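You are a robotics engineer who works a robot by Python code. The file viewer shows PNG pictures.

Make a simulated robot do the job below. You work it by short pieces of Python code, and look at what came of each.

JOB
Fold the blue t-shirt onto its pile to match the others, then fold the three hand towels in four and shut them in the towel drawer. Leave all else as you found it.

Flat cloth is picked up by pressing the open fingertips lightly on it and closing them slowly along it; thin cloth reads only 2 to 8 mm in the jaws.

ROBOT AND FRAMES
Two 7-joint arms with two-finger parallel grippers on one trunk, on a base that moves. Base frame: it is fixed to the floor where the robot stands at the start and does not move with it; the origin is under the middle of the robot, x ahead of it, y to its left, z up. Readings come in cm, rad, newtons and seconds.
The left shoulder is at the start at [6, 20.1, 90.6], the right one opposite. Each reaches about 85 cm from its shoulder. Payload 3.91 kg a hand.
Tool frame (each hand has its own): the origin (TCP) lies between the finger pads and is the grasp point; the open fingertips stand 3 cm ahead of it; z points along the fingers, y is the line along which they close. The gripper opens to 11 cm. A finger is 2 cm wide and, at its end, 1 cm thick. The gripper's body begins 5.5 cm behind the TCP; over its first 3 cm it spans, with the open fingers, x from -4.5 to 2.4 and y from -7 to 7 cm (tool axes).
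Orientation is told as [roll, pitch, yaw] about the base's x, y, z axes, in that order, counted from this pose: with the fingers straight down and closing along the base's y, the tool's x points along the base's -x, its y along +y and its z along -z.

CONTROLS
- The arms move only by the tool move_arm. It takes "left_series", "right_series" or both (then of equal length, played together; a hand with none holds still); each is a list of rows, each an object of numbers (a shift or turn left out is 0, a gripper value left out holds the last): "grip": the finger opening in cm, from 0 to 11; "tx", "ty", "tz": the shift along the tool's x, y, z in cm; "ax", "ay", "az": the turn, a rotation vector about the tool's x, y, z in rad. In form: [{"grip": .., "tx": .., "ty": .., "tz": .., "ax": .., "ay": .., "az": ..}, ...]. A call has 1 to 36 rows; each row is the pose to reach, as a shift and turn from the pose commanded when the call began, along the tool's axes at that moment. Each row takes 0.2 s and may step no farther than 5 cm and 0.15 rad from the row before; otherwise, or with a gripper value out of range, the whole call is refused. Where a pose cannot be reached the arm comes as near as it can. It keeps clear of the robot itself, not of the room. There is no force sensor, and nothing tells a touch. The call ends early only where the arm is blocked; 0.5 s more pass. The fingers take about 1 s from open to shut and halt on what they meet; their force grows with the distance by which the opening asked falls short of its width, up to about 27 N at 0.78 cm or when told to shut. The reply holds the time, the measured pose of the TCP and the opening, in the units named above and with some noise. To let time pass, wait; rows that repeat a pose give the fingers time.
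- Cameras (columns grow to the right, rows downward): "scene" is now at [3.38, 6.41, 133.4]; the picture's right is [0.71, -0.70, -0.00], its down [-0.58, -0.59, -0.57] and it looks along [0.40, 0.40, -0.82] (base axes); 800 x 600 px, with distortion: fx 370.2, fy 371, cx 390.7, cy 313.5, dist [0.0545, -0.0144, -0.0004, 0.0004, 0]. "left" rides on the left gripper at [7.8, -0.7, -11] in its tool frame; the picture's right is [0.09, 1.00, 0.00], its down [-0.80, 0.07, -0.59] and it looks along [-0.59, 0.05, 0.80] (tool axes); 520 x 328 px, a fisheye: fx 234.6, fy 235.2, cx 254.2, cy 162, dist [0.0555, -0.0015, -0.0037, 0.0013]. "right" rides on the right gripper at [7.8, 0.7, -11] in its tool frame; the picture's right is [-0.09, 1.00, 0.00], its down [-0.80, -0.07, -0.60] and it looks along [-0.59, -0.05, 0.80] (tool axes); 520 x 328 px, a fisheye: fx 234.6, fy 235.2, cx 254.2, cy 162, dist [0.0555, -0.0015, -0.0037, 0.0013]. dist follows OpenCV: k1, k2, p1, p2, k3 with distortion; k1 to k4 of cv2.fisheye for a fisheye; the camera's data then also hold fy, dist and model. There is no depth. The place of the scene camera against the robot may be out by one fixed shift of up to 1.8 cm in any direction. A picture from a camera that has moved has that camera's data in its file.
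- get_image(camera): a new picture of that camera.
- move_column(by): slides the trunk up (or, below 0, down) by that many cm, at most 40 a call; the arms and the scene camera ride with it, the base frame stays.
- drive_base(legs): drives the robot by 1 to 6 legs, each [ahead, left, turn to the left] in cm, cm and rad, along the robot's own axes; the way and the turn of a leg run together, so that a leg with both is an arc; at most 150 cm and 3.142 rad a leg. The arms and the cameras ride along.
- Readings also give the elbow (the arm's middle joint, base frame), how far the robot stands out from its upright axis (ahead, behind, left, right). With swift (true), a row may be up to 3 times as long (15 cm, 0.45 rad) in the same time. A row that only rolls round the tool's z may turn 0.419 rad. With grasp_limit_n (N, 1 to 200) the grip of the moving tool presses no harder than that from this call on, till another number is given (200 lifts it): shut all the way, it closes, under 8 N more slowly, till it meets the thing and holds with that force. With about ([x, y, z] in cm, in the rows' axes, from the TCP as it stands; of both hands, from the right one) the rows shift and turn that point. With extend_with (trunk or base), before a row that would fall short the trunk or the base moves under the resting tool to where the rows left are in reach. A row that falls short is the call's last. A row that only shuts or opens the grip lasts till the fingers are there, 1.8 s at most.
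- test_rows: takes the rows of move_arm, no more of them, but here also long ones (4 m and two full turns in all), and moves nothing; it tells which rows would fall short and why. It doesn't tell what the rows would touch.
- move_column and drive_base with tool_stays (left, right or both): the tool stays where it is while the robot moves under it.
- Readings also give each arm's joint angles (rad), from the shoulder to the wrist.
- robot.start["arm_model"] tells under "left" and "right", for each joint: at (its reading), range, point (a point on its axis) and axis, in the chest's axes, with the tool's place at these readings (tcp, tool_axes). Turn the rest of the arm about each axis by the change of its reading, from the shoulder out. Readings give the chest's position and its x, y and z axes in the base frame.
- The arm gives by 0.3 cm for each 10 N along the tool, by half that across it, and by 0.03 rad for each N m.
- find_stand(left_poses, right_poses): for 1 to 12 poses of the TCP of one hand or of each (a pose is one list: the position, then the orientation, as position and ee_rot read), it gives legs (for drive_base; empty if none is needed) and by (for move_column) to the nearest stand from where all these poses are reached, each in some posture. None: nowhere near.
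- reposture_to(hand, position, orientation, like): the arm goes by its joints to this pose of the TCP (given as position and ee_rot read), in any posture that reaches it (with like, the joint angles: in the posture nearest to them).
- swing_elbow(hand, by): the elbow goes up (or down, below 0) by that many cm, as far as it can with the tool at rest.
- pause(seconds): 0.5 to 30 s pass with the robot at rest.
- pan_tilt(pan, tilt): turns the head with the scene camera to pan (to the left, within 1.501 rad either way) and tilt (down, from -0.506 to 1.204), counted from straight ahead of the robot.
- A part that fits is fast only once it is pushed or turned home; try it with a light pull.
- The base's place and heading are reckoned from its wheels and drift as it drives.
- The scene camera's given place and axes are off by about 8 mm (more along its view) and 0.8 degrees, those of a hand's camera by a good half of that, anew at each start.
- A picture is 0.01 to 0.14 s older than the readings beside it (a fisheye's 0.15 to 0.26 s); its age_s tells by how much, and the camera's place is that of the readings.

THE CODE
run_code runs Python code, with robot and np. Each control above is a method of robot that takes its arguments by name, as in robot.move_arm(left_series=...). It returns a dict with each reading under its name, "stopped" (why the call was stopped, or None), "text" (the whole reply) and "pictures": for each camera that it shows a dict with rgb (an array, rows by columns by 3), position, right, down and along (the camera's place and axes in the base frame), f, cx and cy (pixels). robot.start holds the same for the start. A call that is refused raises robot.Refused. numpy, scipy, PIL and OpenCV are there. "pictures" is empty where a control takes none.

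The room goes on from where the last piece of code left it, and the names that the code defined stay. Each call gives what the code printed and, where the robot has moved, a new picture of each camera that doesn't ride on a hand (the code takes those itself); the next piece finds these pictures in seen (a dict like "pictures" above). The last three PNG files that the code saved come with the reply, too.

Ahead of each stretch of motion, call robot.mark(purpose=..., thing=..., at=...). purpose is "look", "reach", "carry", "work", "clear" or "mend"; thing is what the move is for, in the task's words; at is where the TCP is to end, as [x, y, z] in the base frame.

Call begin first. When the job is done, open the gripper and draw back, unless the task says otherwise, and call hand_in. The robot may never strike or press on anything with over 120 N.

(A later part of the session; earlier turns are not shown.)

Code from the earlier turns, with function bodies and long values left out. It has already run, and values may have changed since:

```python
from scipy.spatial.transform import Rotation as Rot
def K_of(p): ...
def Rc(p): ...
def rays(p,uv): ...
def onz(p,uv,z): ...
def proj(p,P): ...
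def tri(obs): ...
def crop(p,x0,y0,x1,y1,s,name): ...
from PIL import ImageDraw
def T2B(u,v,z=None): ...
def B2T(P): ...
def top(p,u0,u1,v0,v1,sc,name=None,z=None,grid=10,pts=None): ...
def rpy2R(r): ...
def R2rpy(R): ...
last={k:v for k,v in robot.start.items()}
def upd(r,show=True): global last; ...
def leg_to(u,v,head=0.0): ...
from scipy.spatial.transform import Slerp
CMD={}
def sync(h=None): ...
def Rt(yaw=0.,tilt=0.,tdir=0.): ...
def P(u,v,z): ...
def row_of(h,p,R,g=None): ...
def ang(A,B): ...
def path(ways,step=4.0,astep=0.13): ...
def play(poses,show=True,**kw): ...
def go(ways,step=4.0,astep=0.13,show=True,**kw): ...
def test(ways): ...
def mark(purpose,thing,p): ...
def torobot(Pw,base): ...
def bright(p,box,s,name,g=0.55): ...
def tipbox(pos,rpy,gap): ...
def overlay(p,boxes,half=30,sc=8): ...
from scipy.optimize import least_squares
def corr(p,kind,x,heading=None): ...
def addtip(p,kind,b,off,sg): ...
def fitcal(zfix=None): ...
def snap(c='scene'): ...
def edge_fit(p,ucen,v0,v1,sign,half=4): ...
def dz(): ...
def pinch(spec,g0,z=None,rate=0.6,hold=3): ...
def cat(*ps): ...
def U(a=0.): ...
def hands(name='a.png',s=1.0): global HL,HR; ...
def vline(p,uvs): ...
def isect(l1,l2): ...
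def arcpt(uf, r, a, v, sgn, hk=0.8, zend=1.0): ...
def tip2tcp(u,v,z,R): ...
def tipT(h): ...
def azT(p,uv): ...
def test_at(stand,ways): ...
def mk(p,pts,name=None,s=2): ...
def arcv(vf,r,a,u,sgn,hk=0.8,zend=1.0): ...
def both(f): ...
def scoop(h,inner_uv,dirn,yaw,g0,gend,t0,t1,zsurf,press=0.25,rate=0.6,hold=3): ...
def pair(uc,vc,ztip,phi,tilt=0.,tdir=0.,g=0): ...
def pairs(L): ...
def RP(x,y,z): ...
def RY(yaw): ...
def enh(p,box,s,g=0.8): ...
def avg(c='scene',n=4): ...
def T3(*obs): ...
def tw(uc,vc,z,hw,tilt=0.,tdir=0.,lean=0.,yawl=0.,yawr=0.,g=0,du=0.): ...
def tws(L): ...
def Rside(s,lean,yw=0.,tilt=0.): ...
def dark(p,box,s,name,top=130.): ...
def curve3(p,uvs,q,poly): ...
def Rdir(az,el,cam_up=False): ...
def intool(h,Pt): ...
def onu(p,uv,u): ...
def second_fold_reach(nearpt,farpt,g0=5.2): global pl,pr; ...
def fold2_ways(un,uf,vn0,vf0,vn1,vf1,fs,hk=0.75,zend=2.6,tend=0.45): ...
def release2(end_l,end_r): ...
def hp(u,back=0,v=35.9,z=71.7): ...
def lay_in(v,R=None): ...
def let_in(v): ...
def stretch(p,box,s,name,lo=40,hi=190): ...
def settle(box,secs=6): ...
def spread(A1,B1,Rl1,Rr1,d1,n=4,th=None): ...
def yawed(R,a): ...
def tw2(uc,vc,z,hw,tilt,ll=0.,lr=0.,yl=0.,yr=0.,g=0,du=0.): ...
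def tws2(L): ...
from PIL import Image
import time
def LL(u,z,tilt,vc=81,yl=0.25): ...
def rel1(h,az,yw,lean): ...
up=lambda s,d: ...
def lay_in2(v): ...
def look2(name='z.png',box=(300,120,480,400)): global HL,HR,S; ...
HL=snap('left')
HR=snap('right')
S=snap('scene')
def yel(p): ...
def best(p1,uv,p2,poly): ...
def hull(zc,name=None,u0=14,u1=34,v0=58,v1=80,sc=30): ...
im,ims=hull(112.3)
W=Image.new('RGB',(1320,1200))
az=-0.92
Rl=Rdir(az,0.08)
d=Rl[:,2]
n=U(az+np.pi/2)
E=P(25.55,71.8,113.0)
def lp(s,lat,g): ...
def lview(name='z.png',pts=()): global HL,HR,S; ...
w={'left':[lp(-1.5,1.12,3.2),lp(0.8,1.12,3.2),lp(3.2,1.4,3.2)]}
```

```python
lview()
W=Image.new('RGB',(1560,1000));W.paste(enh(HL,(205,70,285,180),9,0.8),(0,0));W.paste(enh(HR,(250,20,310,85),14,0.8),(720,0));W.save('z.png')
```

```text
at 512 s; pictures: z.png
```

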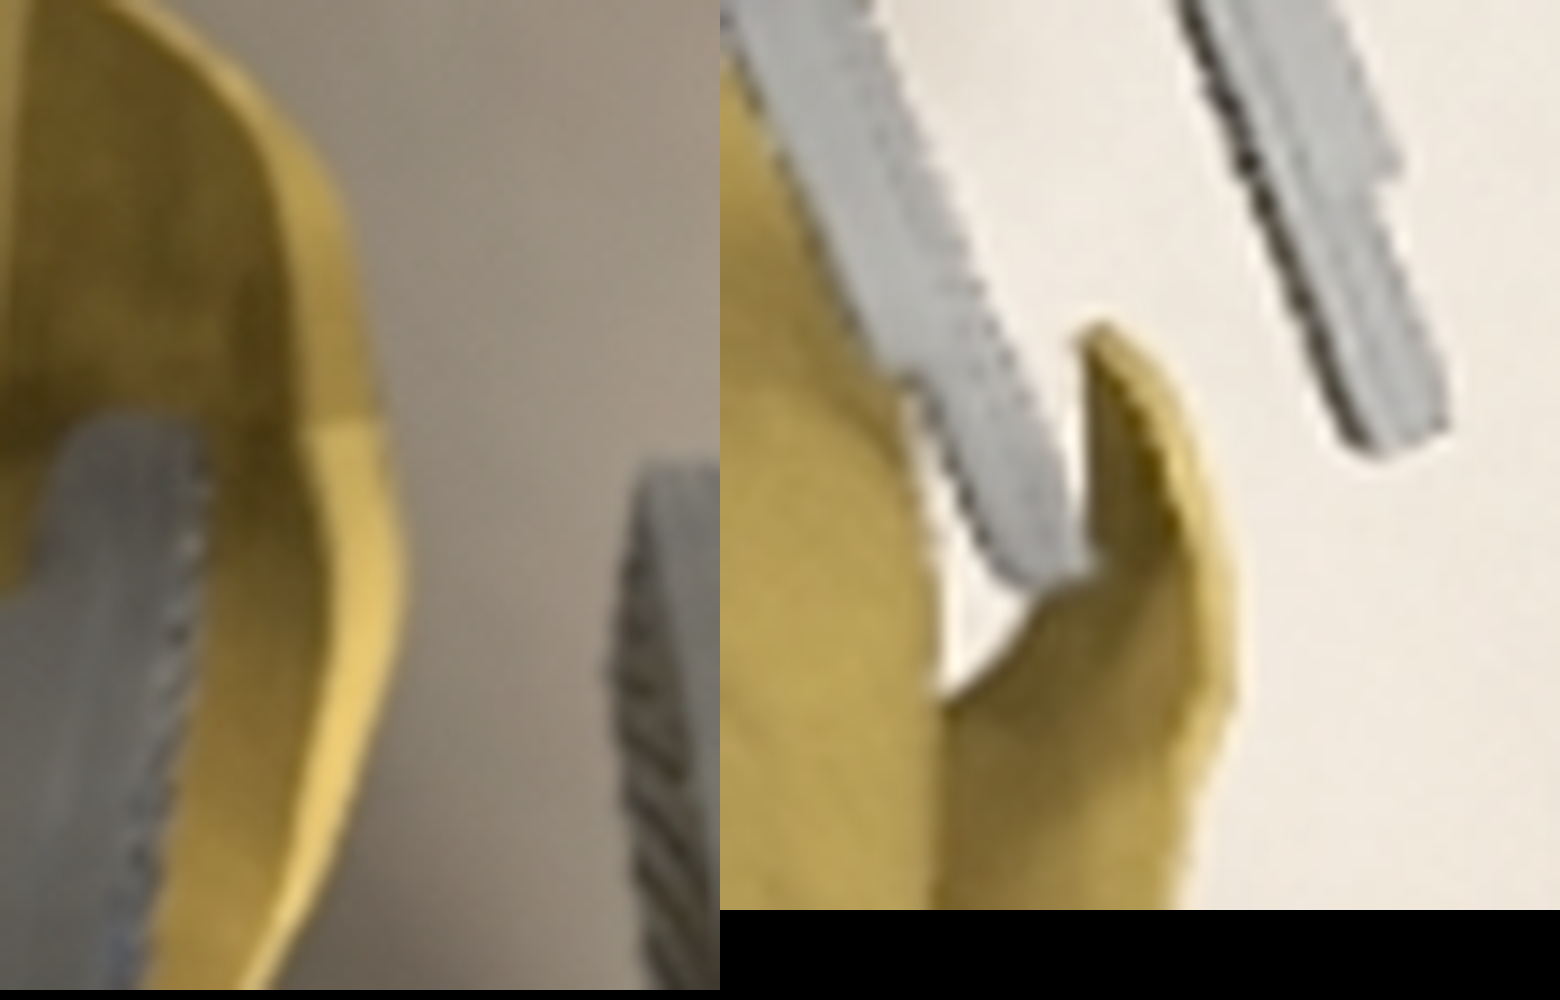

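```python
Bc=T3((HL,(243.3,117.2)),(HR,(276.9,43.7)));print(intool('left',Bc))
rows=[lp(3.7,1.35,2.8),lp(4.0,1.2,2.0),lp(4.0,0.95,1.2),lp(4.0,0.7,0.4),lp(4.0,0.5,0),lp(4.0,0.4,0),lp(4.0,0.4,0),lp(4.0,0.4,0)]
r=play({'left':rows})
lview()
W=Image.new('RGB',(1560,1000));W.paste(enh(HL,(205,70,295,190),8,0.8),(0,0));W.paste(enh(HR,(250,15,310,85),14,0.8),(720,0));W.save('z.png')
```

```text
[ 27.   71.1 111.2] [0.13, 0.13]
[ 1.87 -0.64  1.08]
t 515.6 stopped None base [4.26, 78.93, 0.059] chest z 114.16
  left T [ 26.6  71.  113. ] rot [ 3.12 -1.49  2.41] gap 0.38 q [ 0.77  1.8   1.51  2.11  0.19 -0.58 -2.21]
  right T [ 21.6  67.9 139. ] rot [ 0.08 -0.03 -1.08] gap 0.35 q [-0.56  0.55  0.16  0.71 -0.44  2.    1.66]
at 516 s; pictures: scene, z.png
```

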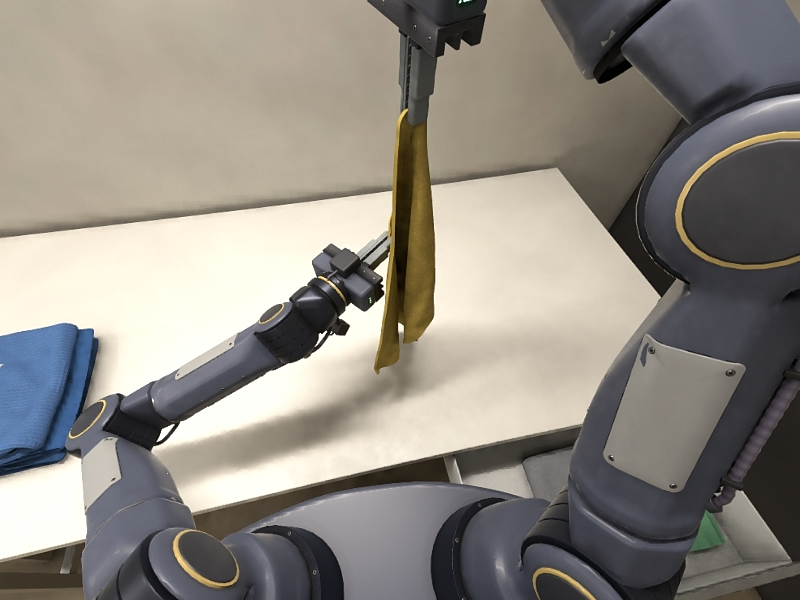

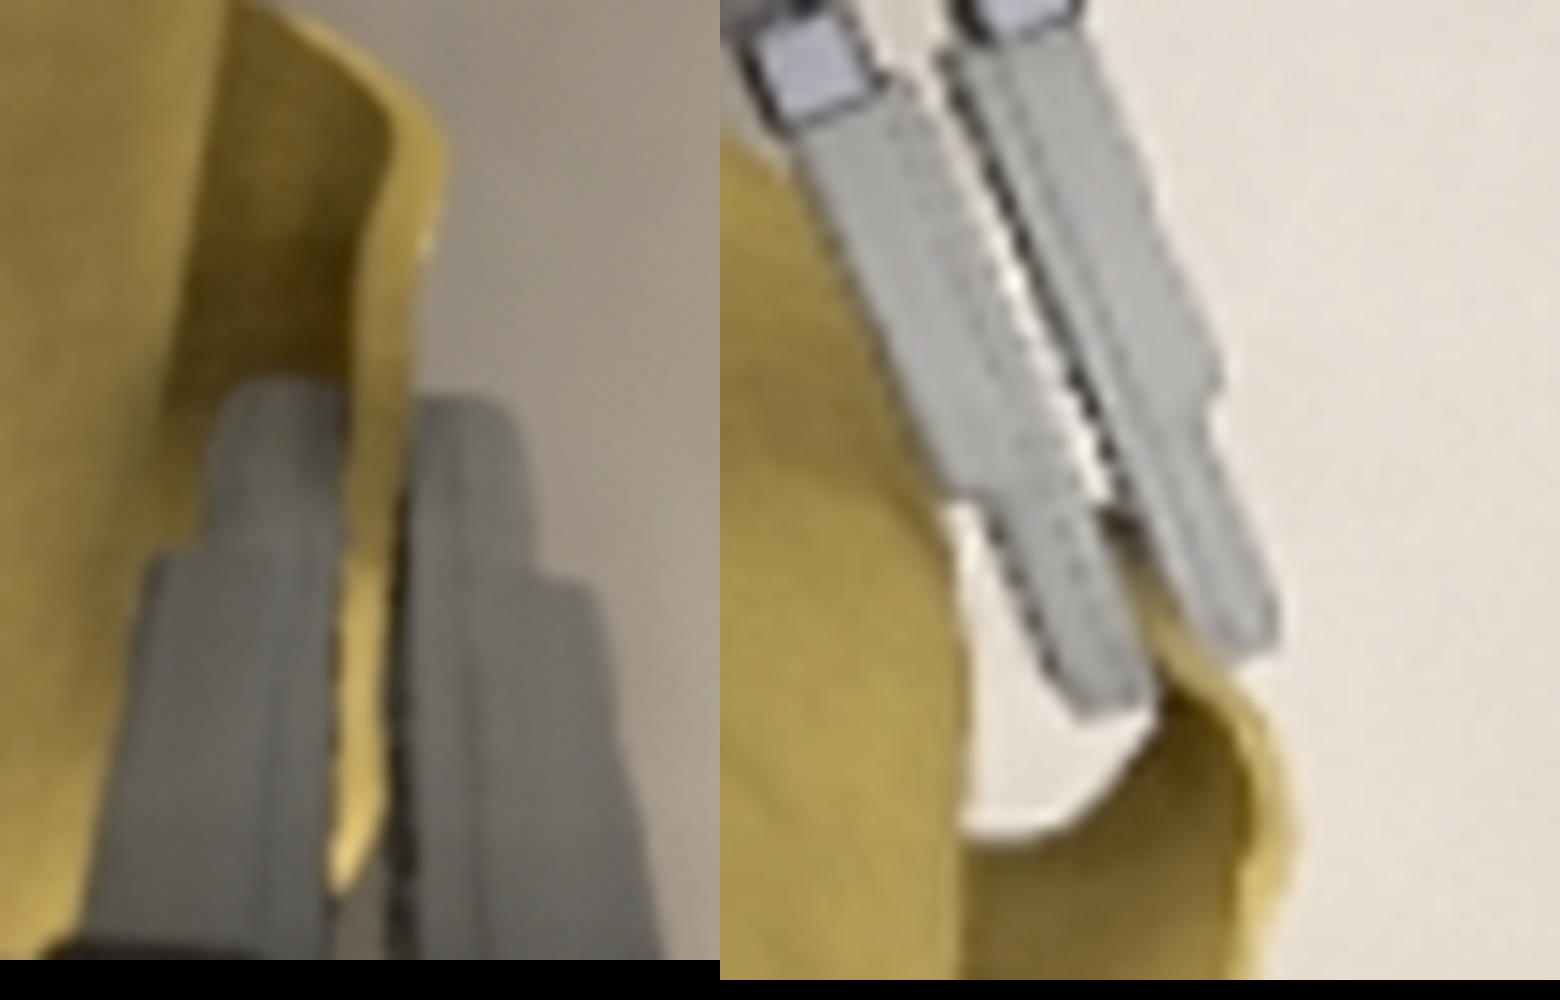

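```python
def spreadR(A1,B1,Rr1,Rl1,n=6):
    A0=tipT('right');B0=tipT('left');A1=np.array(A1,float);B1=np.array(B1,float)
    d0=np.linalg.norm(A0-B0);d1=np.linalg.norm(A1-B1);e0=(B0-A0)/d0;e1=(B1-A1)/d1
    sr_=Slerp([0,1],Rot.from_matrix([CMD['right'][1],Rr1]));sl_=Slerp([0,1],Rot.from_matrix([CMD['left'][1],Rl1]))
    om=np.arccos(e0@e1);wl=[];wr=[]
    for f in np.linspace(0,1,n+1)[1:]:
        e=(np.sin((1-f)*om)*e0+np.sin(f*om)*e1)/np.sin(om);A=A0+(A1-A0)*f;Bq=A+e*(min(d0,d1)*(1-f)+d1*f-1.0*np.sin(np.pi*f))
        Rr=sr_(f).as_matrix();Rl=sl_(f).as_matrix()
        wl.append((tip2tcp(*Bq,Rl),Rl,0));wr.append((tip2tcp(*A,Rr),Rr,0))
    return {'left':wl,'right':wr}
def LY(u,z,tilt,vc=81,yr=-0.25,hw=12.2,ll=0.1,lr=0.3):return (u,vc,z,hw,tilt,ll,lr,0,yr)
a,b=tw2(*LY(10,131,0.22))
w=spreadR((10,81-12.2,131),(10,81+12.2,131),b[1],a[1])
for x,y in zip(w['left'],w['right']):print(B2T(x[0]).round(1),B2T(y[0]).round(1),R2rpy(y[1]).round(2))
print(test(w))
```

```text
[ 24.3  77.3 114.2] [ 19.5  68.1 138.1] [ 0.12 -0.1  -0.66]
[ 21.8  82.6 116.6] [ 17.4  68.1 137.3] [ 0.12 -0.19 -0.24]
[ 19.   87.  119.9] [ 15.2  68.1 136.4] [ 0.09 -0.27  0.19]
[ 16.   90.4 124. ] [ 13.2  68.  135.5] [ 0.03 -0.32  0.64]
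[ 12.8  92.6 128.8] [ 11.2  68.  134.6] [-0.06 -0.35  1.09]
[  9.3  93.5 133.9] [  9.4  67.9 133.8] [-0.15 -0.34  1.54]
every row is in reach
at 517 s; pictures: scene
```

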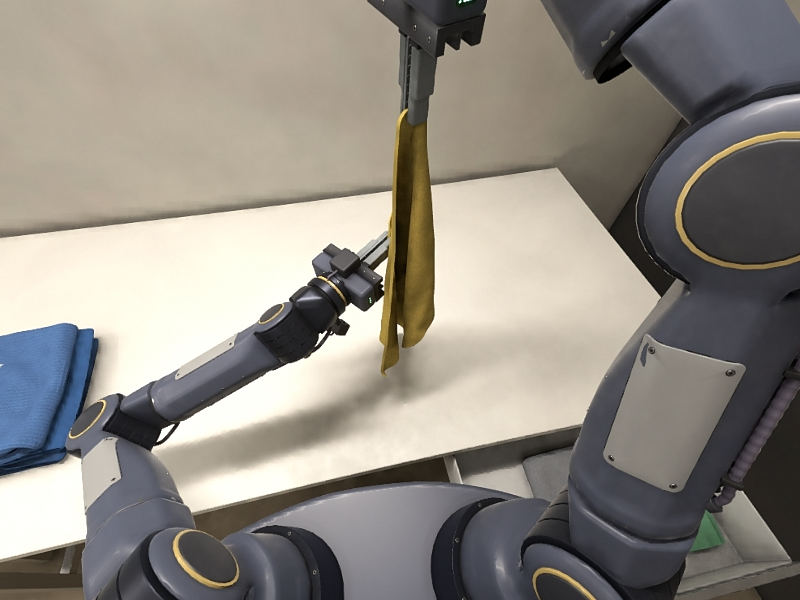

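```python
mark('work','yellow hand towel',w['right'][-1][0])
r=go(w,step=2.6,astep=0.13)
time.sleep(1.5)
hands('h.png');S=snap('scene');enh(S,(150,180,520,500),3.5,0.7).save('z.png')
```

```text
t 523.1 stopped None base [4.26, 78.93, 0.059] chest z 114.2
  left T [  9.2  93.3 133.6] rot [ 0.22 -0.1  -1.43] gap 0.36 q [ 1.02 -0.57  0.96  1.63  0.22  1.59 -1.57]
  right T [  9.3  67.9 133.9] rot [-0.15 -0.34  1.55] gap 0.33 q [-0.28 -0.02  0.36  1.57 -0.12  1.47 -0.86]
at 525 s; pictures: scene, h.png, z.png
```

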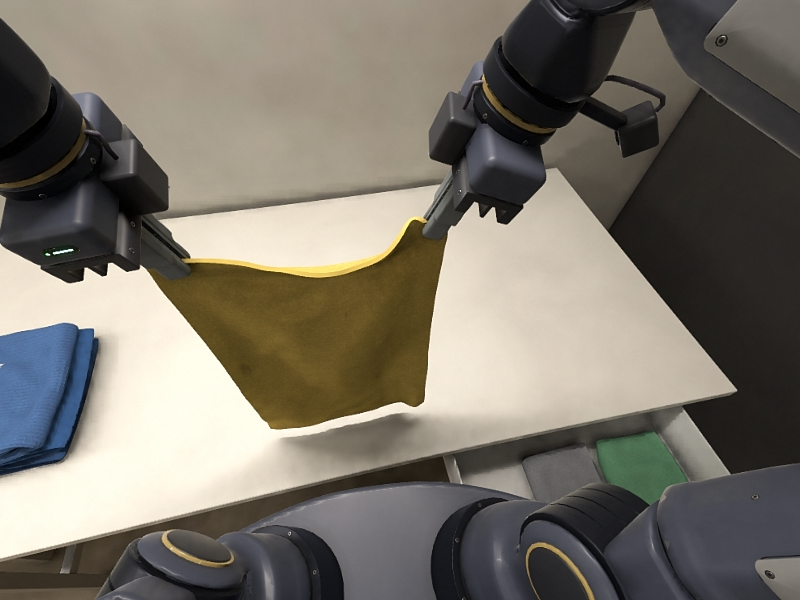

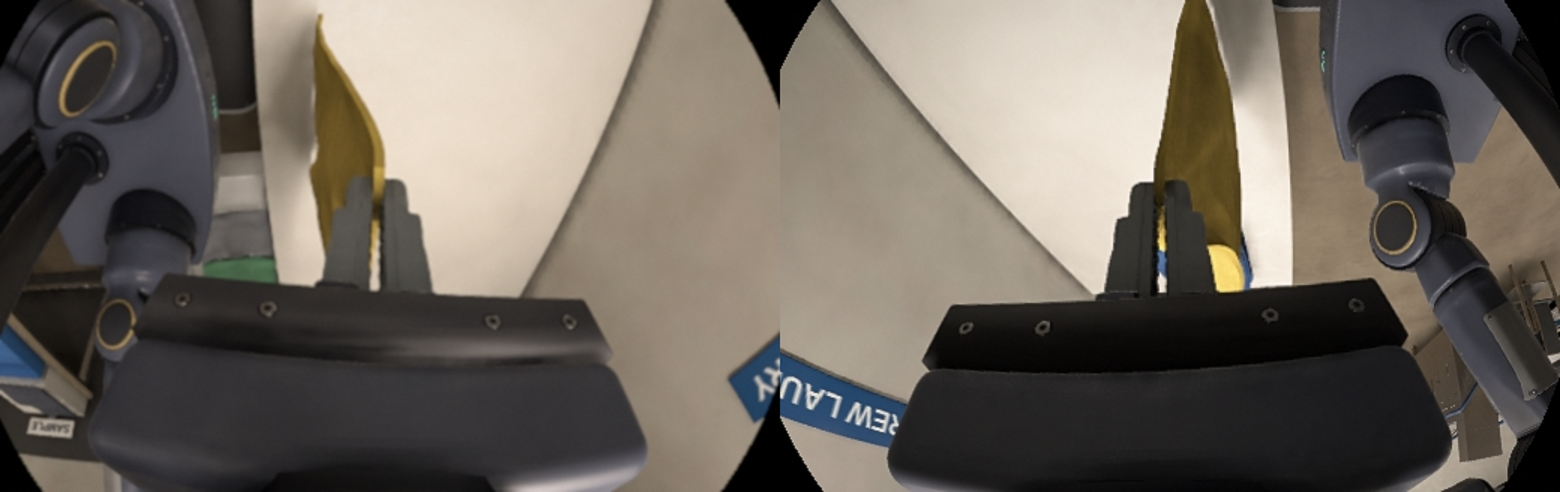

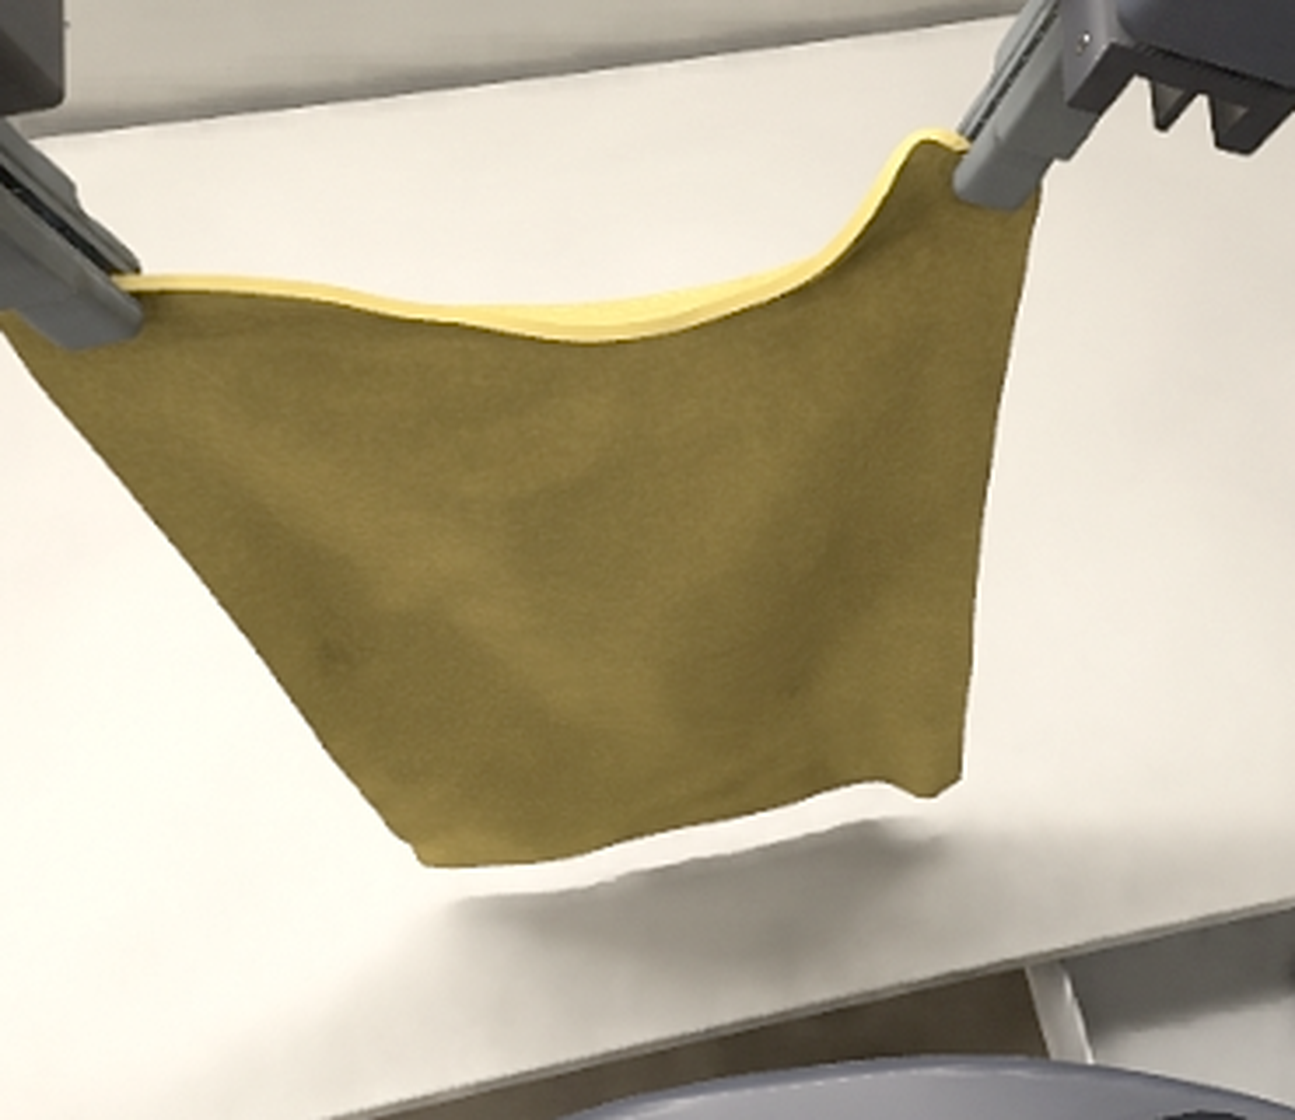

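```python
S=snap('scene');HL=snap('left');HR=snap('right')
W=Image.new('RGB',(1560,1100));W.paste(enh(S,(255,385,435,440),8.6,0.6),(0,0));W.paste(enh(HL,(195,0,265,60),10,0.6),(0,490));W.paste(enh(HR,(250,0,320,60),10,0.6),(780,490));W.save('z.png')
```

```text
at 526 s; pictures: z.png
```

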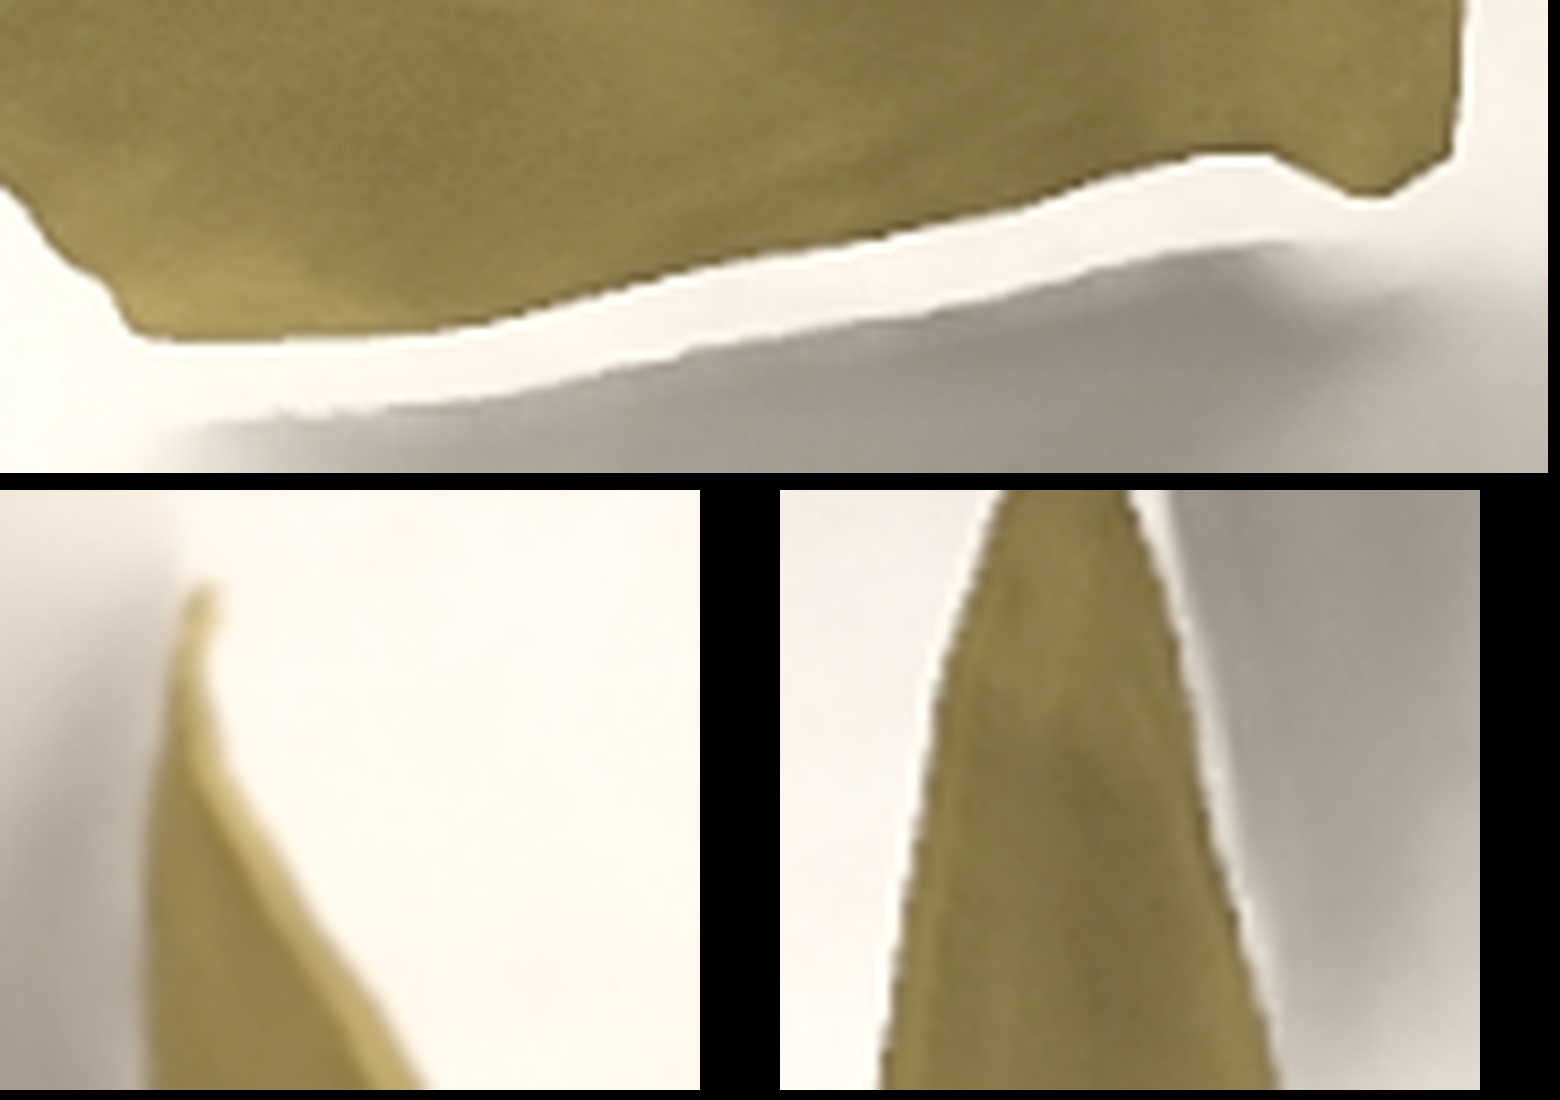

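```python
L1=[LY(2,129,0.05),LY(-3,128.3,-0.08),LY(-5,128,-0.12)]
L2=[LY(-5,122,-0.15),LY(-2.5,117,-0.12),LY(5,114,0.0),LY(12,110,0.15),LY(19,104.5,0.25),LY(28,99,0.3)]
print(test(tws2(L1+L2)))
mark('work','yellow hand towel',tws2([LY(47.5,97.5,0.4)])['right'][-1][0])
r=go(tws2(L1),step=[2,1.5,0.8])
time.sleep(1.0)
hands('h.png')
```

```text
every row is in reach
t 529.3 stopped None base [4.26, 78.93, 0.059] chest z 114.05
  left T [ -4.8  93.3 130.8] rot [-0.12 -0.1  -1.39] gap 0.34 q [ 0.8  -0.75  0.74  1.84  0.24  1.95 -1.57]
  right T [ -4.7  67.8 130.9] rot [ 0.19 -0.26  1.44] gap 0.33 q [-0.3  -0.24  0.37  1.8   0.12  1.71 -0.73]
at 531 s; pictures: scene, h.png
```

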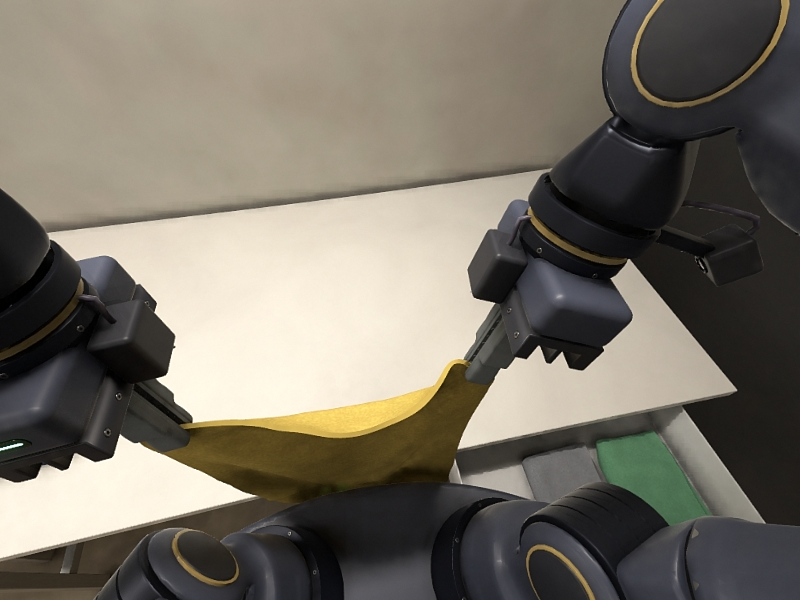

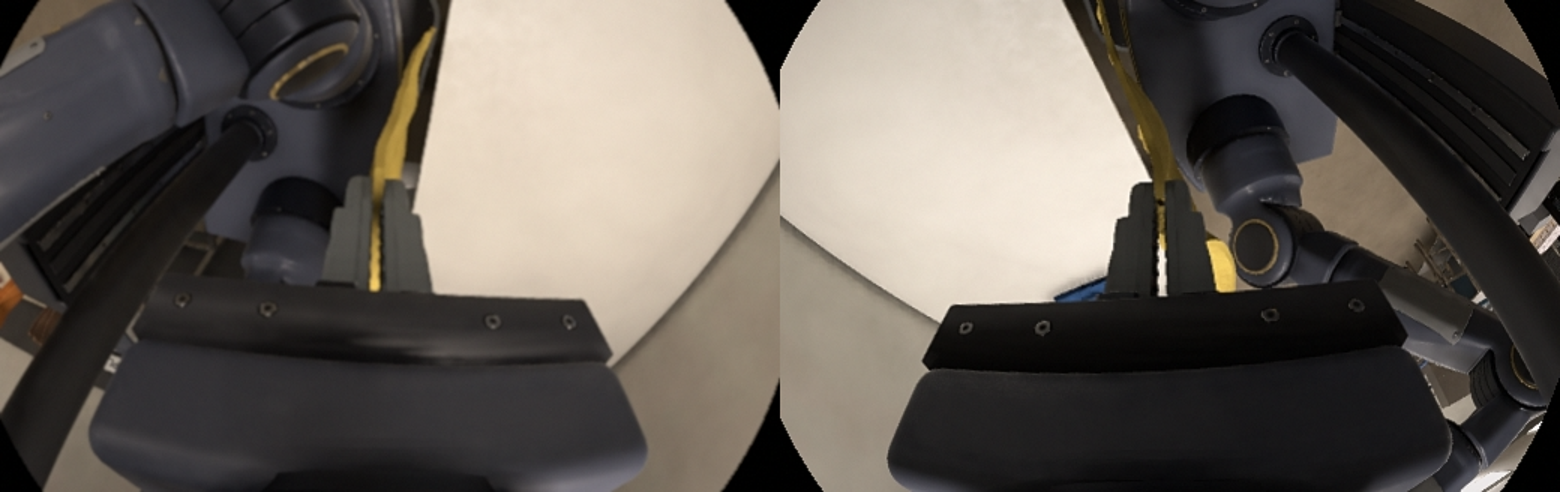

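```python
L2=[LY(-4.8,122,-0.14,81.7),LY(-2.5,117.5,-0.1,82),LY(5,114.5,0.0,82),LY(12,110.5,0.15,82),LY(20,104.5,0.25,82),LY(30,98.7,0.32,82),LY(39,98,0.35,82),LY(47.5,97.5,0.4,82)]
print(test(tws2(L2[:6])))
r=go(tws2(L2),step=[1.8,1.9,2.3,2.3,2.3,2.0,1.2,2.2])
S=avg('scene',4)
top(S,5,60,55,105,14,'t1.png',82.5,10);hands('h.png')
```

```text
every row is in reach
OFF left 15.06
OFF right 14.01
time: 539.0
left_position: [56.15, 102.12, 101.34]
left_ee_rot: [0.338, -0.091, -1.443]
left_finger_gap: 0.34
left_joint angles: [2.253, -1.262, 1.627, 1.792, 1.389, 1.019, -2.463]
left_elbow: [30.27, 80.74, 132.52]
left hand out of reach, approached as far as the arm can: row 10 (row 10: joint 1 at its end (1 is at the shoulder); short by 1.1 cm and 0.0 rad)
right_position: [61.32, 77.35, 101.34]
right_ee_rot: [-0.268, -0.357, 1.584]
right_finger_gap: 0.35
right_joint angles: [-0.112, 0.778, 0.155, 1.564, -0.332, 0.55, -1.059]
right_elbow: [35.08, 54.82, 137.44]
left joints allow a turn about the tool's z of: [0.524, -5.411]
right joints allow a turn about the tool's z of: [4.538, -2.443]
trunk travel left (down, up): [-58.5, 0.5]
robot x, y, heading: [4.26, 78.94, 0.059]
stands out: [60.9, 28.7, 31.1, 32.9]
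chest position: [4.42, 79.03, 114.24]
chest axes: [[0.9983, 0.0574, -0.0024], [-0.0574, 0.9983, 0.0002], [0.0024, -0.0001, 1.0]]
head pan, tilt: [-0.099, 0.949]
t 539.0 stopped None base [4.26, 78.94, 0.059] chest z 114.24
  left T [ 31.3  94.2 101.3] rot [ 0.34 -0.09 -1.44] gap 0.34 q [ 2.25 -1.26  1.63  1.79  1.39  1.02 -2.46]
  right T [ 32.4  68.9 101.3] rot [-0.27 -0.36  1.58] gap 0.35 q [-0.11  0.78  0.16  1.56 -0.33  0.55 -1.06]
Traceback (most recent call last):
  File "code160", line 3, in <module>
    r=go(tws2(L2),step=[1.8,1.9,2.3,2.3,2.3,2.0,1.2,2.2])
  File "code6", line 57, in go
    def go(ways,step=4.0,astep=0.13,show=True,**kw): return play(path(ways,step,astep),show,**kw)
                                                            ~~~~^^^^^^^^^^^^^^^^^^^^^^^^^^^^^^^^^
  File "code6", line 54, in play
    print(r['text']); sync(); upd(r); raise RuntimeError('move fell short')
                                      ^^^^^^^^^^^^^^^^^^^^^^^^^^^^^^^^^^^^^
RuntimeError: move fell short
at 539 s; pictures: scene
```

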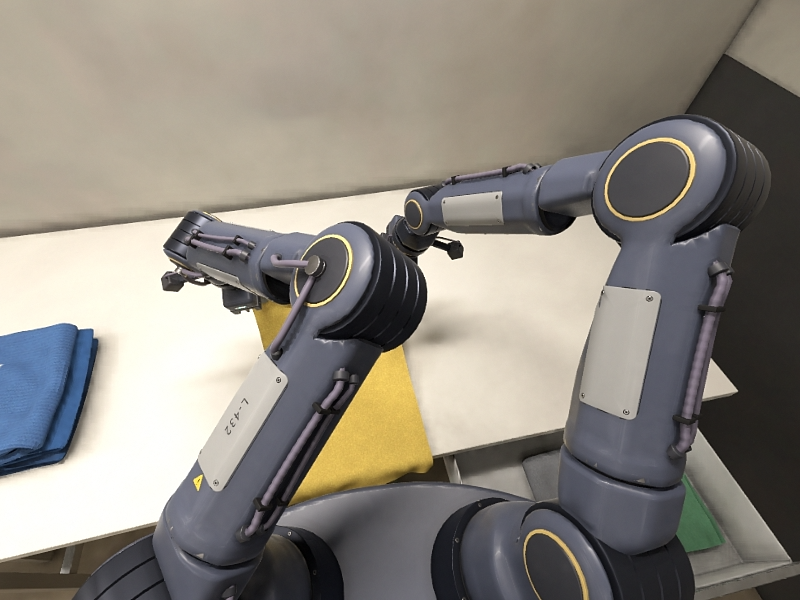

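```python
def FK(h,q,full=False):
    m=robot.start['arm_model'][h];Rm=np.eye(3);t=np.zeros(3);pts=[]
    for i in range(7):
        p=np.array(m['point'][i]);a=np.array(m['axis'][i]);a=a/np.linalg.norm(a)
        pts.append(Rm@p+t)
        Ri=Rot.from_rotvec(a*(q[i]-m['at'][i])).as_matrix()
        t=t+Rm@(p-Ri@p);Rm=Rm@Ri
    C=np.array(last['chest axes']).T;c=np.array(last['chest position'])
    p=c+C@(Rm@np.array(m['tcp'])+t);R=C@Rm@np.array(m['tool_axes']).T
    return (p,R,[c+C@x for x in pts]) if full else (p,R)
ql=np.array(last['left_joint angles']);p,R=FK('left',ql);print(p,last['left_position'],R2rpy(R),last['left_ee_rot'])
def IK(h,p,R,q0,wq=None):
    rg=np.array(robot.start['arm_model'][h]['range']);wq=np.ones(7)*0.02 if wq is None else wq
    def res(q):
        a,b=FK(h,q);return np.r_[a-p,20*Rot.from_matrix(b@R.T).as_rotvec(),wq*(q-q0)]
    s=least_squares(res,np.clip(q0,rg[:,0]+1e-3,rg[:,1]-1e-3),bounds=(rg[:,0],rg[:,1]));return s.x,np.linalg.norm(s.fun[:6])
qn=np.array([0,0.5,0,1.8,0,0.5,-1.5])
q1,e=IK('left',*CMD['left'][:2],qn);print(q1.round(2),e)
for f in np.linspace(0,1,9):
    p,R=FK('left',ql+(q1-ql)*f);print(B2T(p+3*R[:,2]).round(1),R2rpy(R).round(2))
for u,z,t in[(20,104.5,0.25),(16,112,0.2),(14,114,0.15),(12,110.5,0.15),(18,118,0.2),(10,113,0.1)]:
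    a=tw2(*LY(u,z,t,82))[0];q,e=IK('left',a[0],a[1],qn);print(u,z,q.round(2),round(e,2))
```

```text
[ 56.11752847 101.98611359 101.55955198] [56.15, 102.12, 101.34] [ 0.34049724 -0.08863212 -1.44545418] [0.338, -0.091, -1.443]
[-0.25  0.59 -0.3   1.79 -0.25  0.45 -1.31] 2.8240177004917607e-05
[32.3 93.8 98.7] [ 0.34 -0.09 -1.45]
[ 32.8  92.3 115.4] [ 0.61 -0.06 -1.46]
[ 29.8  94.3 127.6] [ 0.82 -0.15 -1.44]
[ 27.2  99.2 133.2] [ 0.92 -0.3  -1.4 ]
[ 27.3 103.7 131.8] [ 0.88 -0.46 -1.36]
[ 29.7 105.  125.2] [ 0.73 -0.54 -1.3 ]
[ 32.1 102.5 115.8] [ 0.55 -0.49 -1.26]
[ 32.9  98.  106.3] [ 0.41 -0.33 -1.3 ]
[32.3 93.9 98.5] [ 0.34 -0.09 -1.44]
20 104.5 [-0.22  0.2  -0.1   2.1  -0.46  0.66 -1.06] 0.0
16 112 [-0.12  0.    0.12  2.04 -0.37  0.98 -1.08] 0.0
14 114 [-0.11 -0.04  0.16  2.02 -0.32  1.1  -1.09] 0.0
12 110.5 [-0.1  -0.06  0.16  2.15 -0.34  0.99 -1.06] 0.0
18 118 [-0.15  0.01  0.14  1.84 -0.34  1.18 -1.11] 0.0
10 113 [-0.09 -0.12  0.21  2.11 -0.28  1.13 -1.08] 0.0
at 539 s; pictures: none, as the robot has not moved
```

```python
L=[LY(25,104,0.28,82),LY(16,112.5,0.2,82)]
print(test(tws2(L)))
mark('mend','yellow hand towel',tws2(L)['left'][-1][0])
r=go(tws2(L),step=2.5)
ql=np.array(last['left_joint angles'])
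def repo_path(h,p,R,like):
    q0=np.array(last[h+'_joint angles']);q1,e=IK(h,p,R,np.array(like,float));print(q1.round(2),round(e,2))
    for f in np.linspace(0,1,7):
        a,b=FK(h,q0+(q1-q0)*f);print(B2T(a+3*b[:,2]).round(1),R2rpy(b).round(2))
    return q1
repo_path('left',*CMD['left'][:2],[0,0,0,2,-0.3,1,-1.2])
```

```text
every row is in reach
t 542.7 stopped None base [4.26, 78.93, 0.059] chest z 113.98
  left T [ 15.4  94.5 115.4] rot [ 0.2  -0.1  -1.43] gap 0.36 q [ 1.74 -1.05  1.14  2.02  0.87  1.34 -2.28]
  right T [ 15.4  68.8 115.4] rot [-0.13 -0.33  1.54] gap 0.35 q [-0.2   0.21  0.25  1.92 -0.19  0.89 -0.94]
[-0.13 -0.    0.13  2.02 -0.37  1.01 -1.08] 0.0
[ 15.8  94.1 112.5] [ 0.2  -0.1  -1.43]
[ 13.3  94.3 118.3] [ 0.3  -0.13 -1.41]
[ 11.4  95.7 121. ] [ 0.34 -0.2  -1.39]
[ 11.   97.3 121.1] [ 0.32 -0.25 -1.37]
[ 12.1  97.7 119.2] [ 0.27 -0.26 -1.36]
[ 14.   96.7 116. ] [ 0.22 -0.21 -1.38]
[ 16.   94.2 112.5] [ 0.2  -0.1  -1.43]
at 543 s; pictures: scene
```

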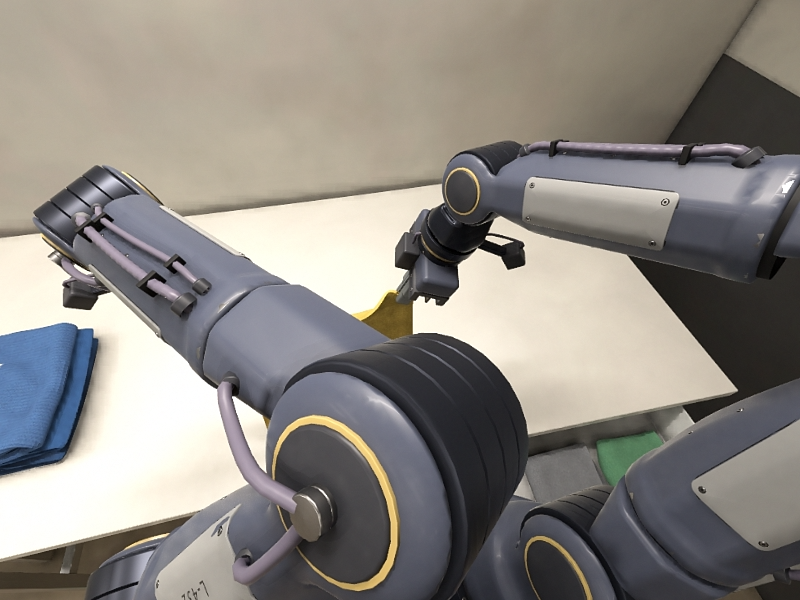

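```python
print(last['left_elbow'])
q=ql.copy()
for k in range(8):
    q0=q.copy();q0[1]+=0.15
    q,e=IK('left',*CMD['left'][:2],q0,np.array([0.002,5,0.002,0.002,0.002,0.002,0.002]));print(q.round(2),round(e,2),FK('left',q,True)[2][3].round(1))
```

```text
[15.1, 78.34, 139.65]
[ 1.67 -0.9   1.22  2.02  0.74  1.21 -2.16] 0.0 [ 12.6  82.  142.8]
[ 1.6  -0.75  1.28  2.02  0.59  1.11 -2.02] 0.0 [ 10.5  86.3 145.2]
[ 1.54 -0.6   1.35  2.02  0.42  1.03 -1.85] 0.0 [  8.9  91.  146.8]
[ 1.48 -0.45  1.41  2.02  0.23  0.97 -1.66] 0.0 [  7.9  96.  147.7]
[ 1.43 -0.3   1.46  2.02  0.03  0.95 -1.47] 0.0 [  7.4 101.1 147.8]
[ 1.37 -0.15  1.52  2.02 -0.18  0.97 -1.27] 0.0 [  7.6 106.1 147.1]
[ 1.4   0.    1.66  2.02 -0.37  1.01 -1.08] 0.0 [  8.3 111.  145.8]
[ 1.27  0.15  1.63  2.02 -0.54  1.08 -0.91] 0.0 [  9.6 115.4 143.8]
at 543 s; pictures: none, as the robot has not moved
```

```python
r=robot.swing_elbow(hand='left',by=9);upd(r,True);print(r['text'][:200],last['left_elbow'])
q1=repo_path('left',*CMD['left'][:2],[0,0,0,2,-0.3,1,-1.2])
```

```text
t 544.8 stopped None base [4.26, 78.93, 0.059] chest z 114.1
  left T [ 15.4  94.6 115.5] rot [ 0.2  -0.1  -1.43] gap 0.36 q [ 1.51 -0.52  1.38  2.02  0.32  1.   -1.74]
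  right T [ 15.4  68.9 115.2] rot [-0.13 -0.33  1.54] gap 0.35 q [-0.2   0.21  0.25  1.92 -0.19  0.89 -0.94]
time: 544.8
left_position: [40.37, 100.0, 115.48]
left_ee_rot: [0.199, -0.1, -1.428]
left_finger_gap: 0.36
left_joint angles: [1.506, -0.517, 1.381, 2.023, 0.316, 0.995, -1.745]
left_elbow: [8.22, 93. [8.22, 93.89, 147.38]
[-0.13  0.01  0.13  2.02 -0.37  1.   -1.07] 0.0
[ 15.9  94.3 112.6] [ 0.2  -0.1  -1.43]
[ 15.4  94.8 115.6] [ 0.27 -0.13 -1.42]
[ 15.   95.3 117.1] [ 0.3  -0.17 -1.42]
[ 14.9  95.6 117.2] [ 0.3  -0.2  -1.41]
[ 15.1  95.5 116.2] [ 0.27 -0.2  -1.41]
[ 15.5  95.  114.5] [ 0.23 -0.17 -1.42]
[ 16.   94.2 112.5] [ 0.2  -0.1  -1.43]
at 545 s; pictures: scene
```

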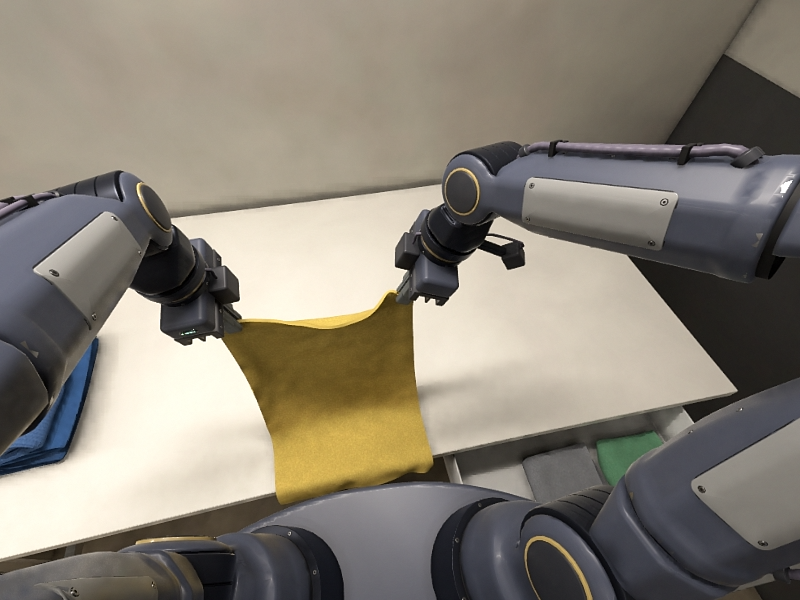

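```python
R=CMD['left'][1];pt=tip2tcp(16.5,91.0,112,R)
q1=repo_path('left',pt,R,[0,0,0,2,-0.3,1,-1.2])
r=robot.reposture_to(hand='left',position=list(map(float,pt)),orientation=list(map(float,R2rpy(R))),like=list(map(float,q1)))
upd(r,True);sync()
L=[LY(22,104,0.25,82),LY(30,98.7,0.32,82),LY(39,98,0.35,82),LY(47.5,97.5,0.4,82)]
print(test(tws2(L)))
```

```text
[-0.19  0.08  0.15  2.   -0.4   0.99 -0.96] 0.0
[ 15.9  94.3 112.6] [ 0.2  -0.1  -1.43]
[ 15.5  94.4 115.8] [ 0.27 -0.14 -1.42]
[ 15.2  94.5 117.2] [ 0.3  -0.19 -1.42]
[ 15.2  94.3 117.2] [ 0.29 -0.22 -1.41]
[ 15.6  93.6 116. ] [ 0.26 -0.22 -1.41]
[ 16.   92.4 114.1] [ 0.22 -0.18 -1.41]
[ 16.5  91.  112. ] [ 0.2  -0.1  -1.43]
t 549.2 stopped None base [4.26, 78.93, 0.059] chest z 114.13
  left T [ 15.9  91.3 114.9] rot [ 0.2  -0.1  -1.43] gap 0.34 q [-0.13  0.07  0.22  2.01 -0.4   0.99 -0.95]
  right T [ 15.4  68.9 115.2] rot [-0.12 -0.34  1.53] gap 0.35 q [-0.19  0.22  0.25  1.91 -0.18  0.9  -0.94]
every row is in reach
at 549 s; pictures: scene
```

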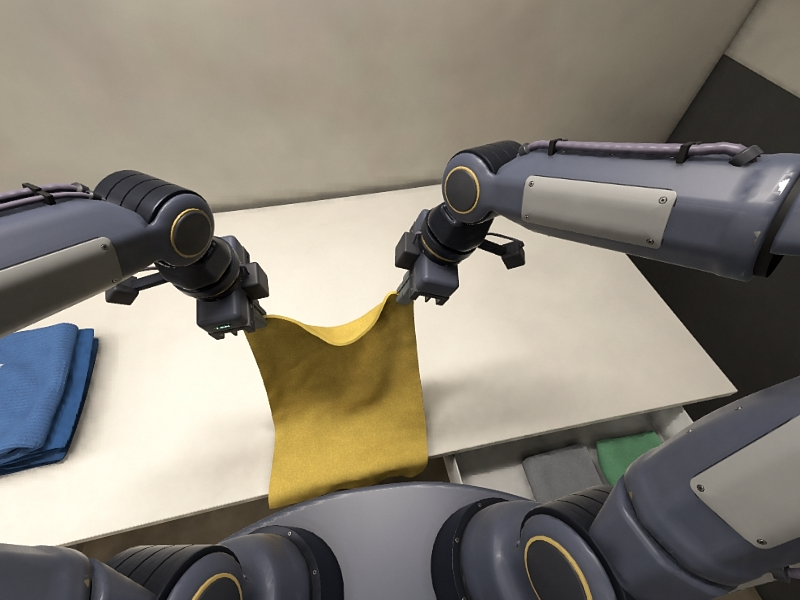

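```python
mark('work','yellow hand towel',tws2(L)['right'][-1][0])
r=go(tws2(L),step=[2.3,2.0,1.3,2.2])
S=avg('scene',4)
top(S,5,60,55,105,14,'t1.png',82.5,10);hands('h.png')
```

```text
t 554.1 stopped None base [4.26, 78.93, 0.059] chest z 114.16
  left T [ 46.3  94.5 100.2] rot [ 0.4  -0.09 -1.45] gap 0.34 q [ 0.07  0.9   0.1   1.18 -0.53  0.7  -1.24]
  right T [ 46.5  68.9 100.4] rot [-0.34 -0.37  1.61] gap 0.35 q [-0.09  1.14  0.22  0.9  -0.34  0.78 -1.2 ]
at 555 s; pictures: scene, t1.png, h.png
```

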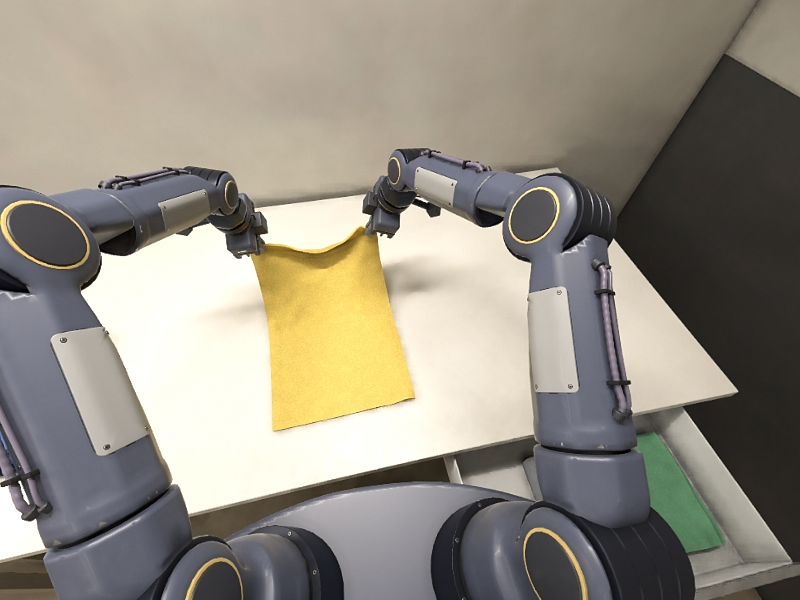

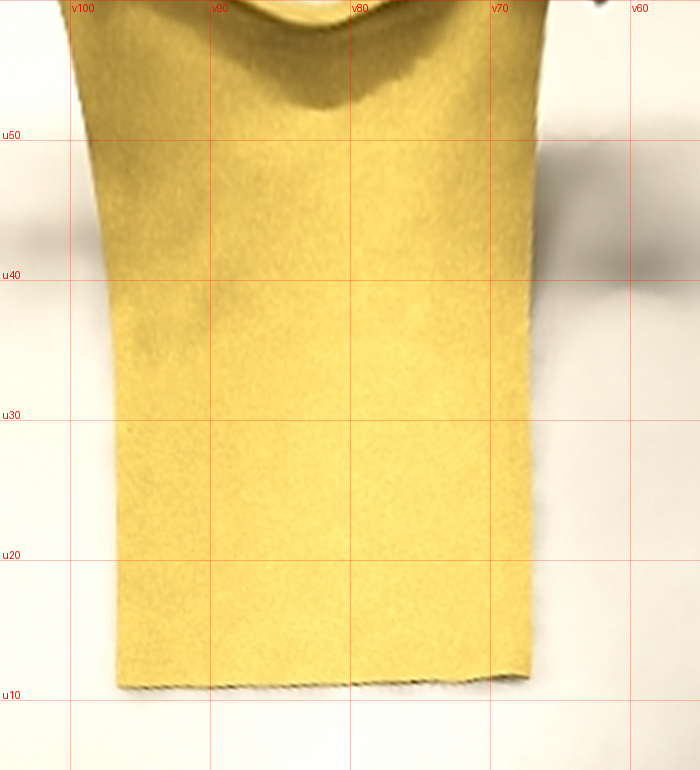

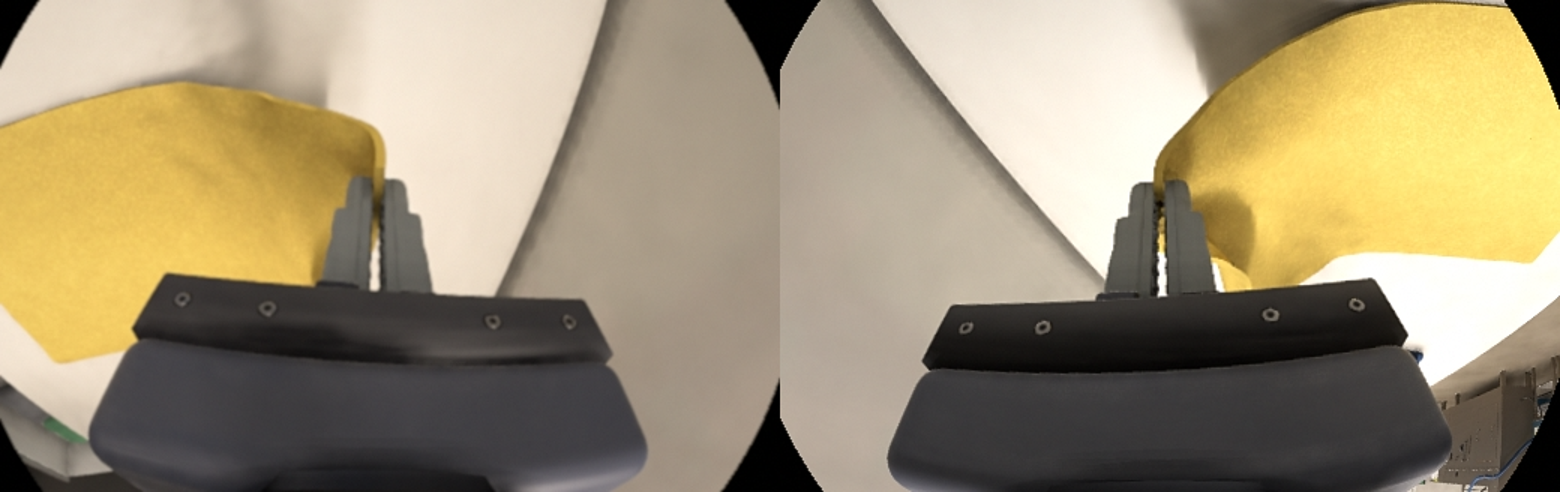

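```python
vc=82.35
def LF(u,z,tilt,yr,hw=12.5,du=0,lr=0.28,ll=0.08):return (u,vc,z,hw,tilt,ll,lr,0,yr,0,du)
L=[LF(42,99,0.38,-0.2,12.35),LF(33,99.8,0.35,-0.05,12.5),LF(26,97.2,0.38,0.1,12.55,-0.2),LF(19.2,91.8,0.45,0.3,12.55,-0.5),LF(15.9,87.3,0.52,0.45,12.55,-0.7,0.25,0.05)]
Lend=[LF(14.1,84.1,0.68,0.5,12.5,-0.8,0.25,0.05)]
print(test(tws2(L+Lend)))
mark('work','yellow hand towel',tws2(Lend)['right'][-1][0])
r=go(tws2(L[:4]),step=[2.5,2.5,2.3,2])
hands('h.png');S=avg('scene',3)
top(S,5,50,60,105,16,'t1.png',83,10)
```

```text
every row is in reach
t 558.5 stopped None base [4.26, 78.94, 0.059] chest z 114.03
  left T [17.5 95.3 94.5] rot [ 0.45 -0.07 -1.45] gap 0.34 q [-0.77  0.77 -0.93  2.38 -0.83 -0.35 -0.57]
  right T [18.5 69.  94.4] rot [-0.52 -0.11  2.12] gap 0.35 q [-0.49  0.73 -0.33  2.19 -0.66 -0.18 -1.15]
at 559 s; pictures: scene, h.png, t1.png
```

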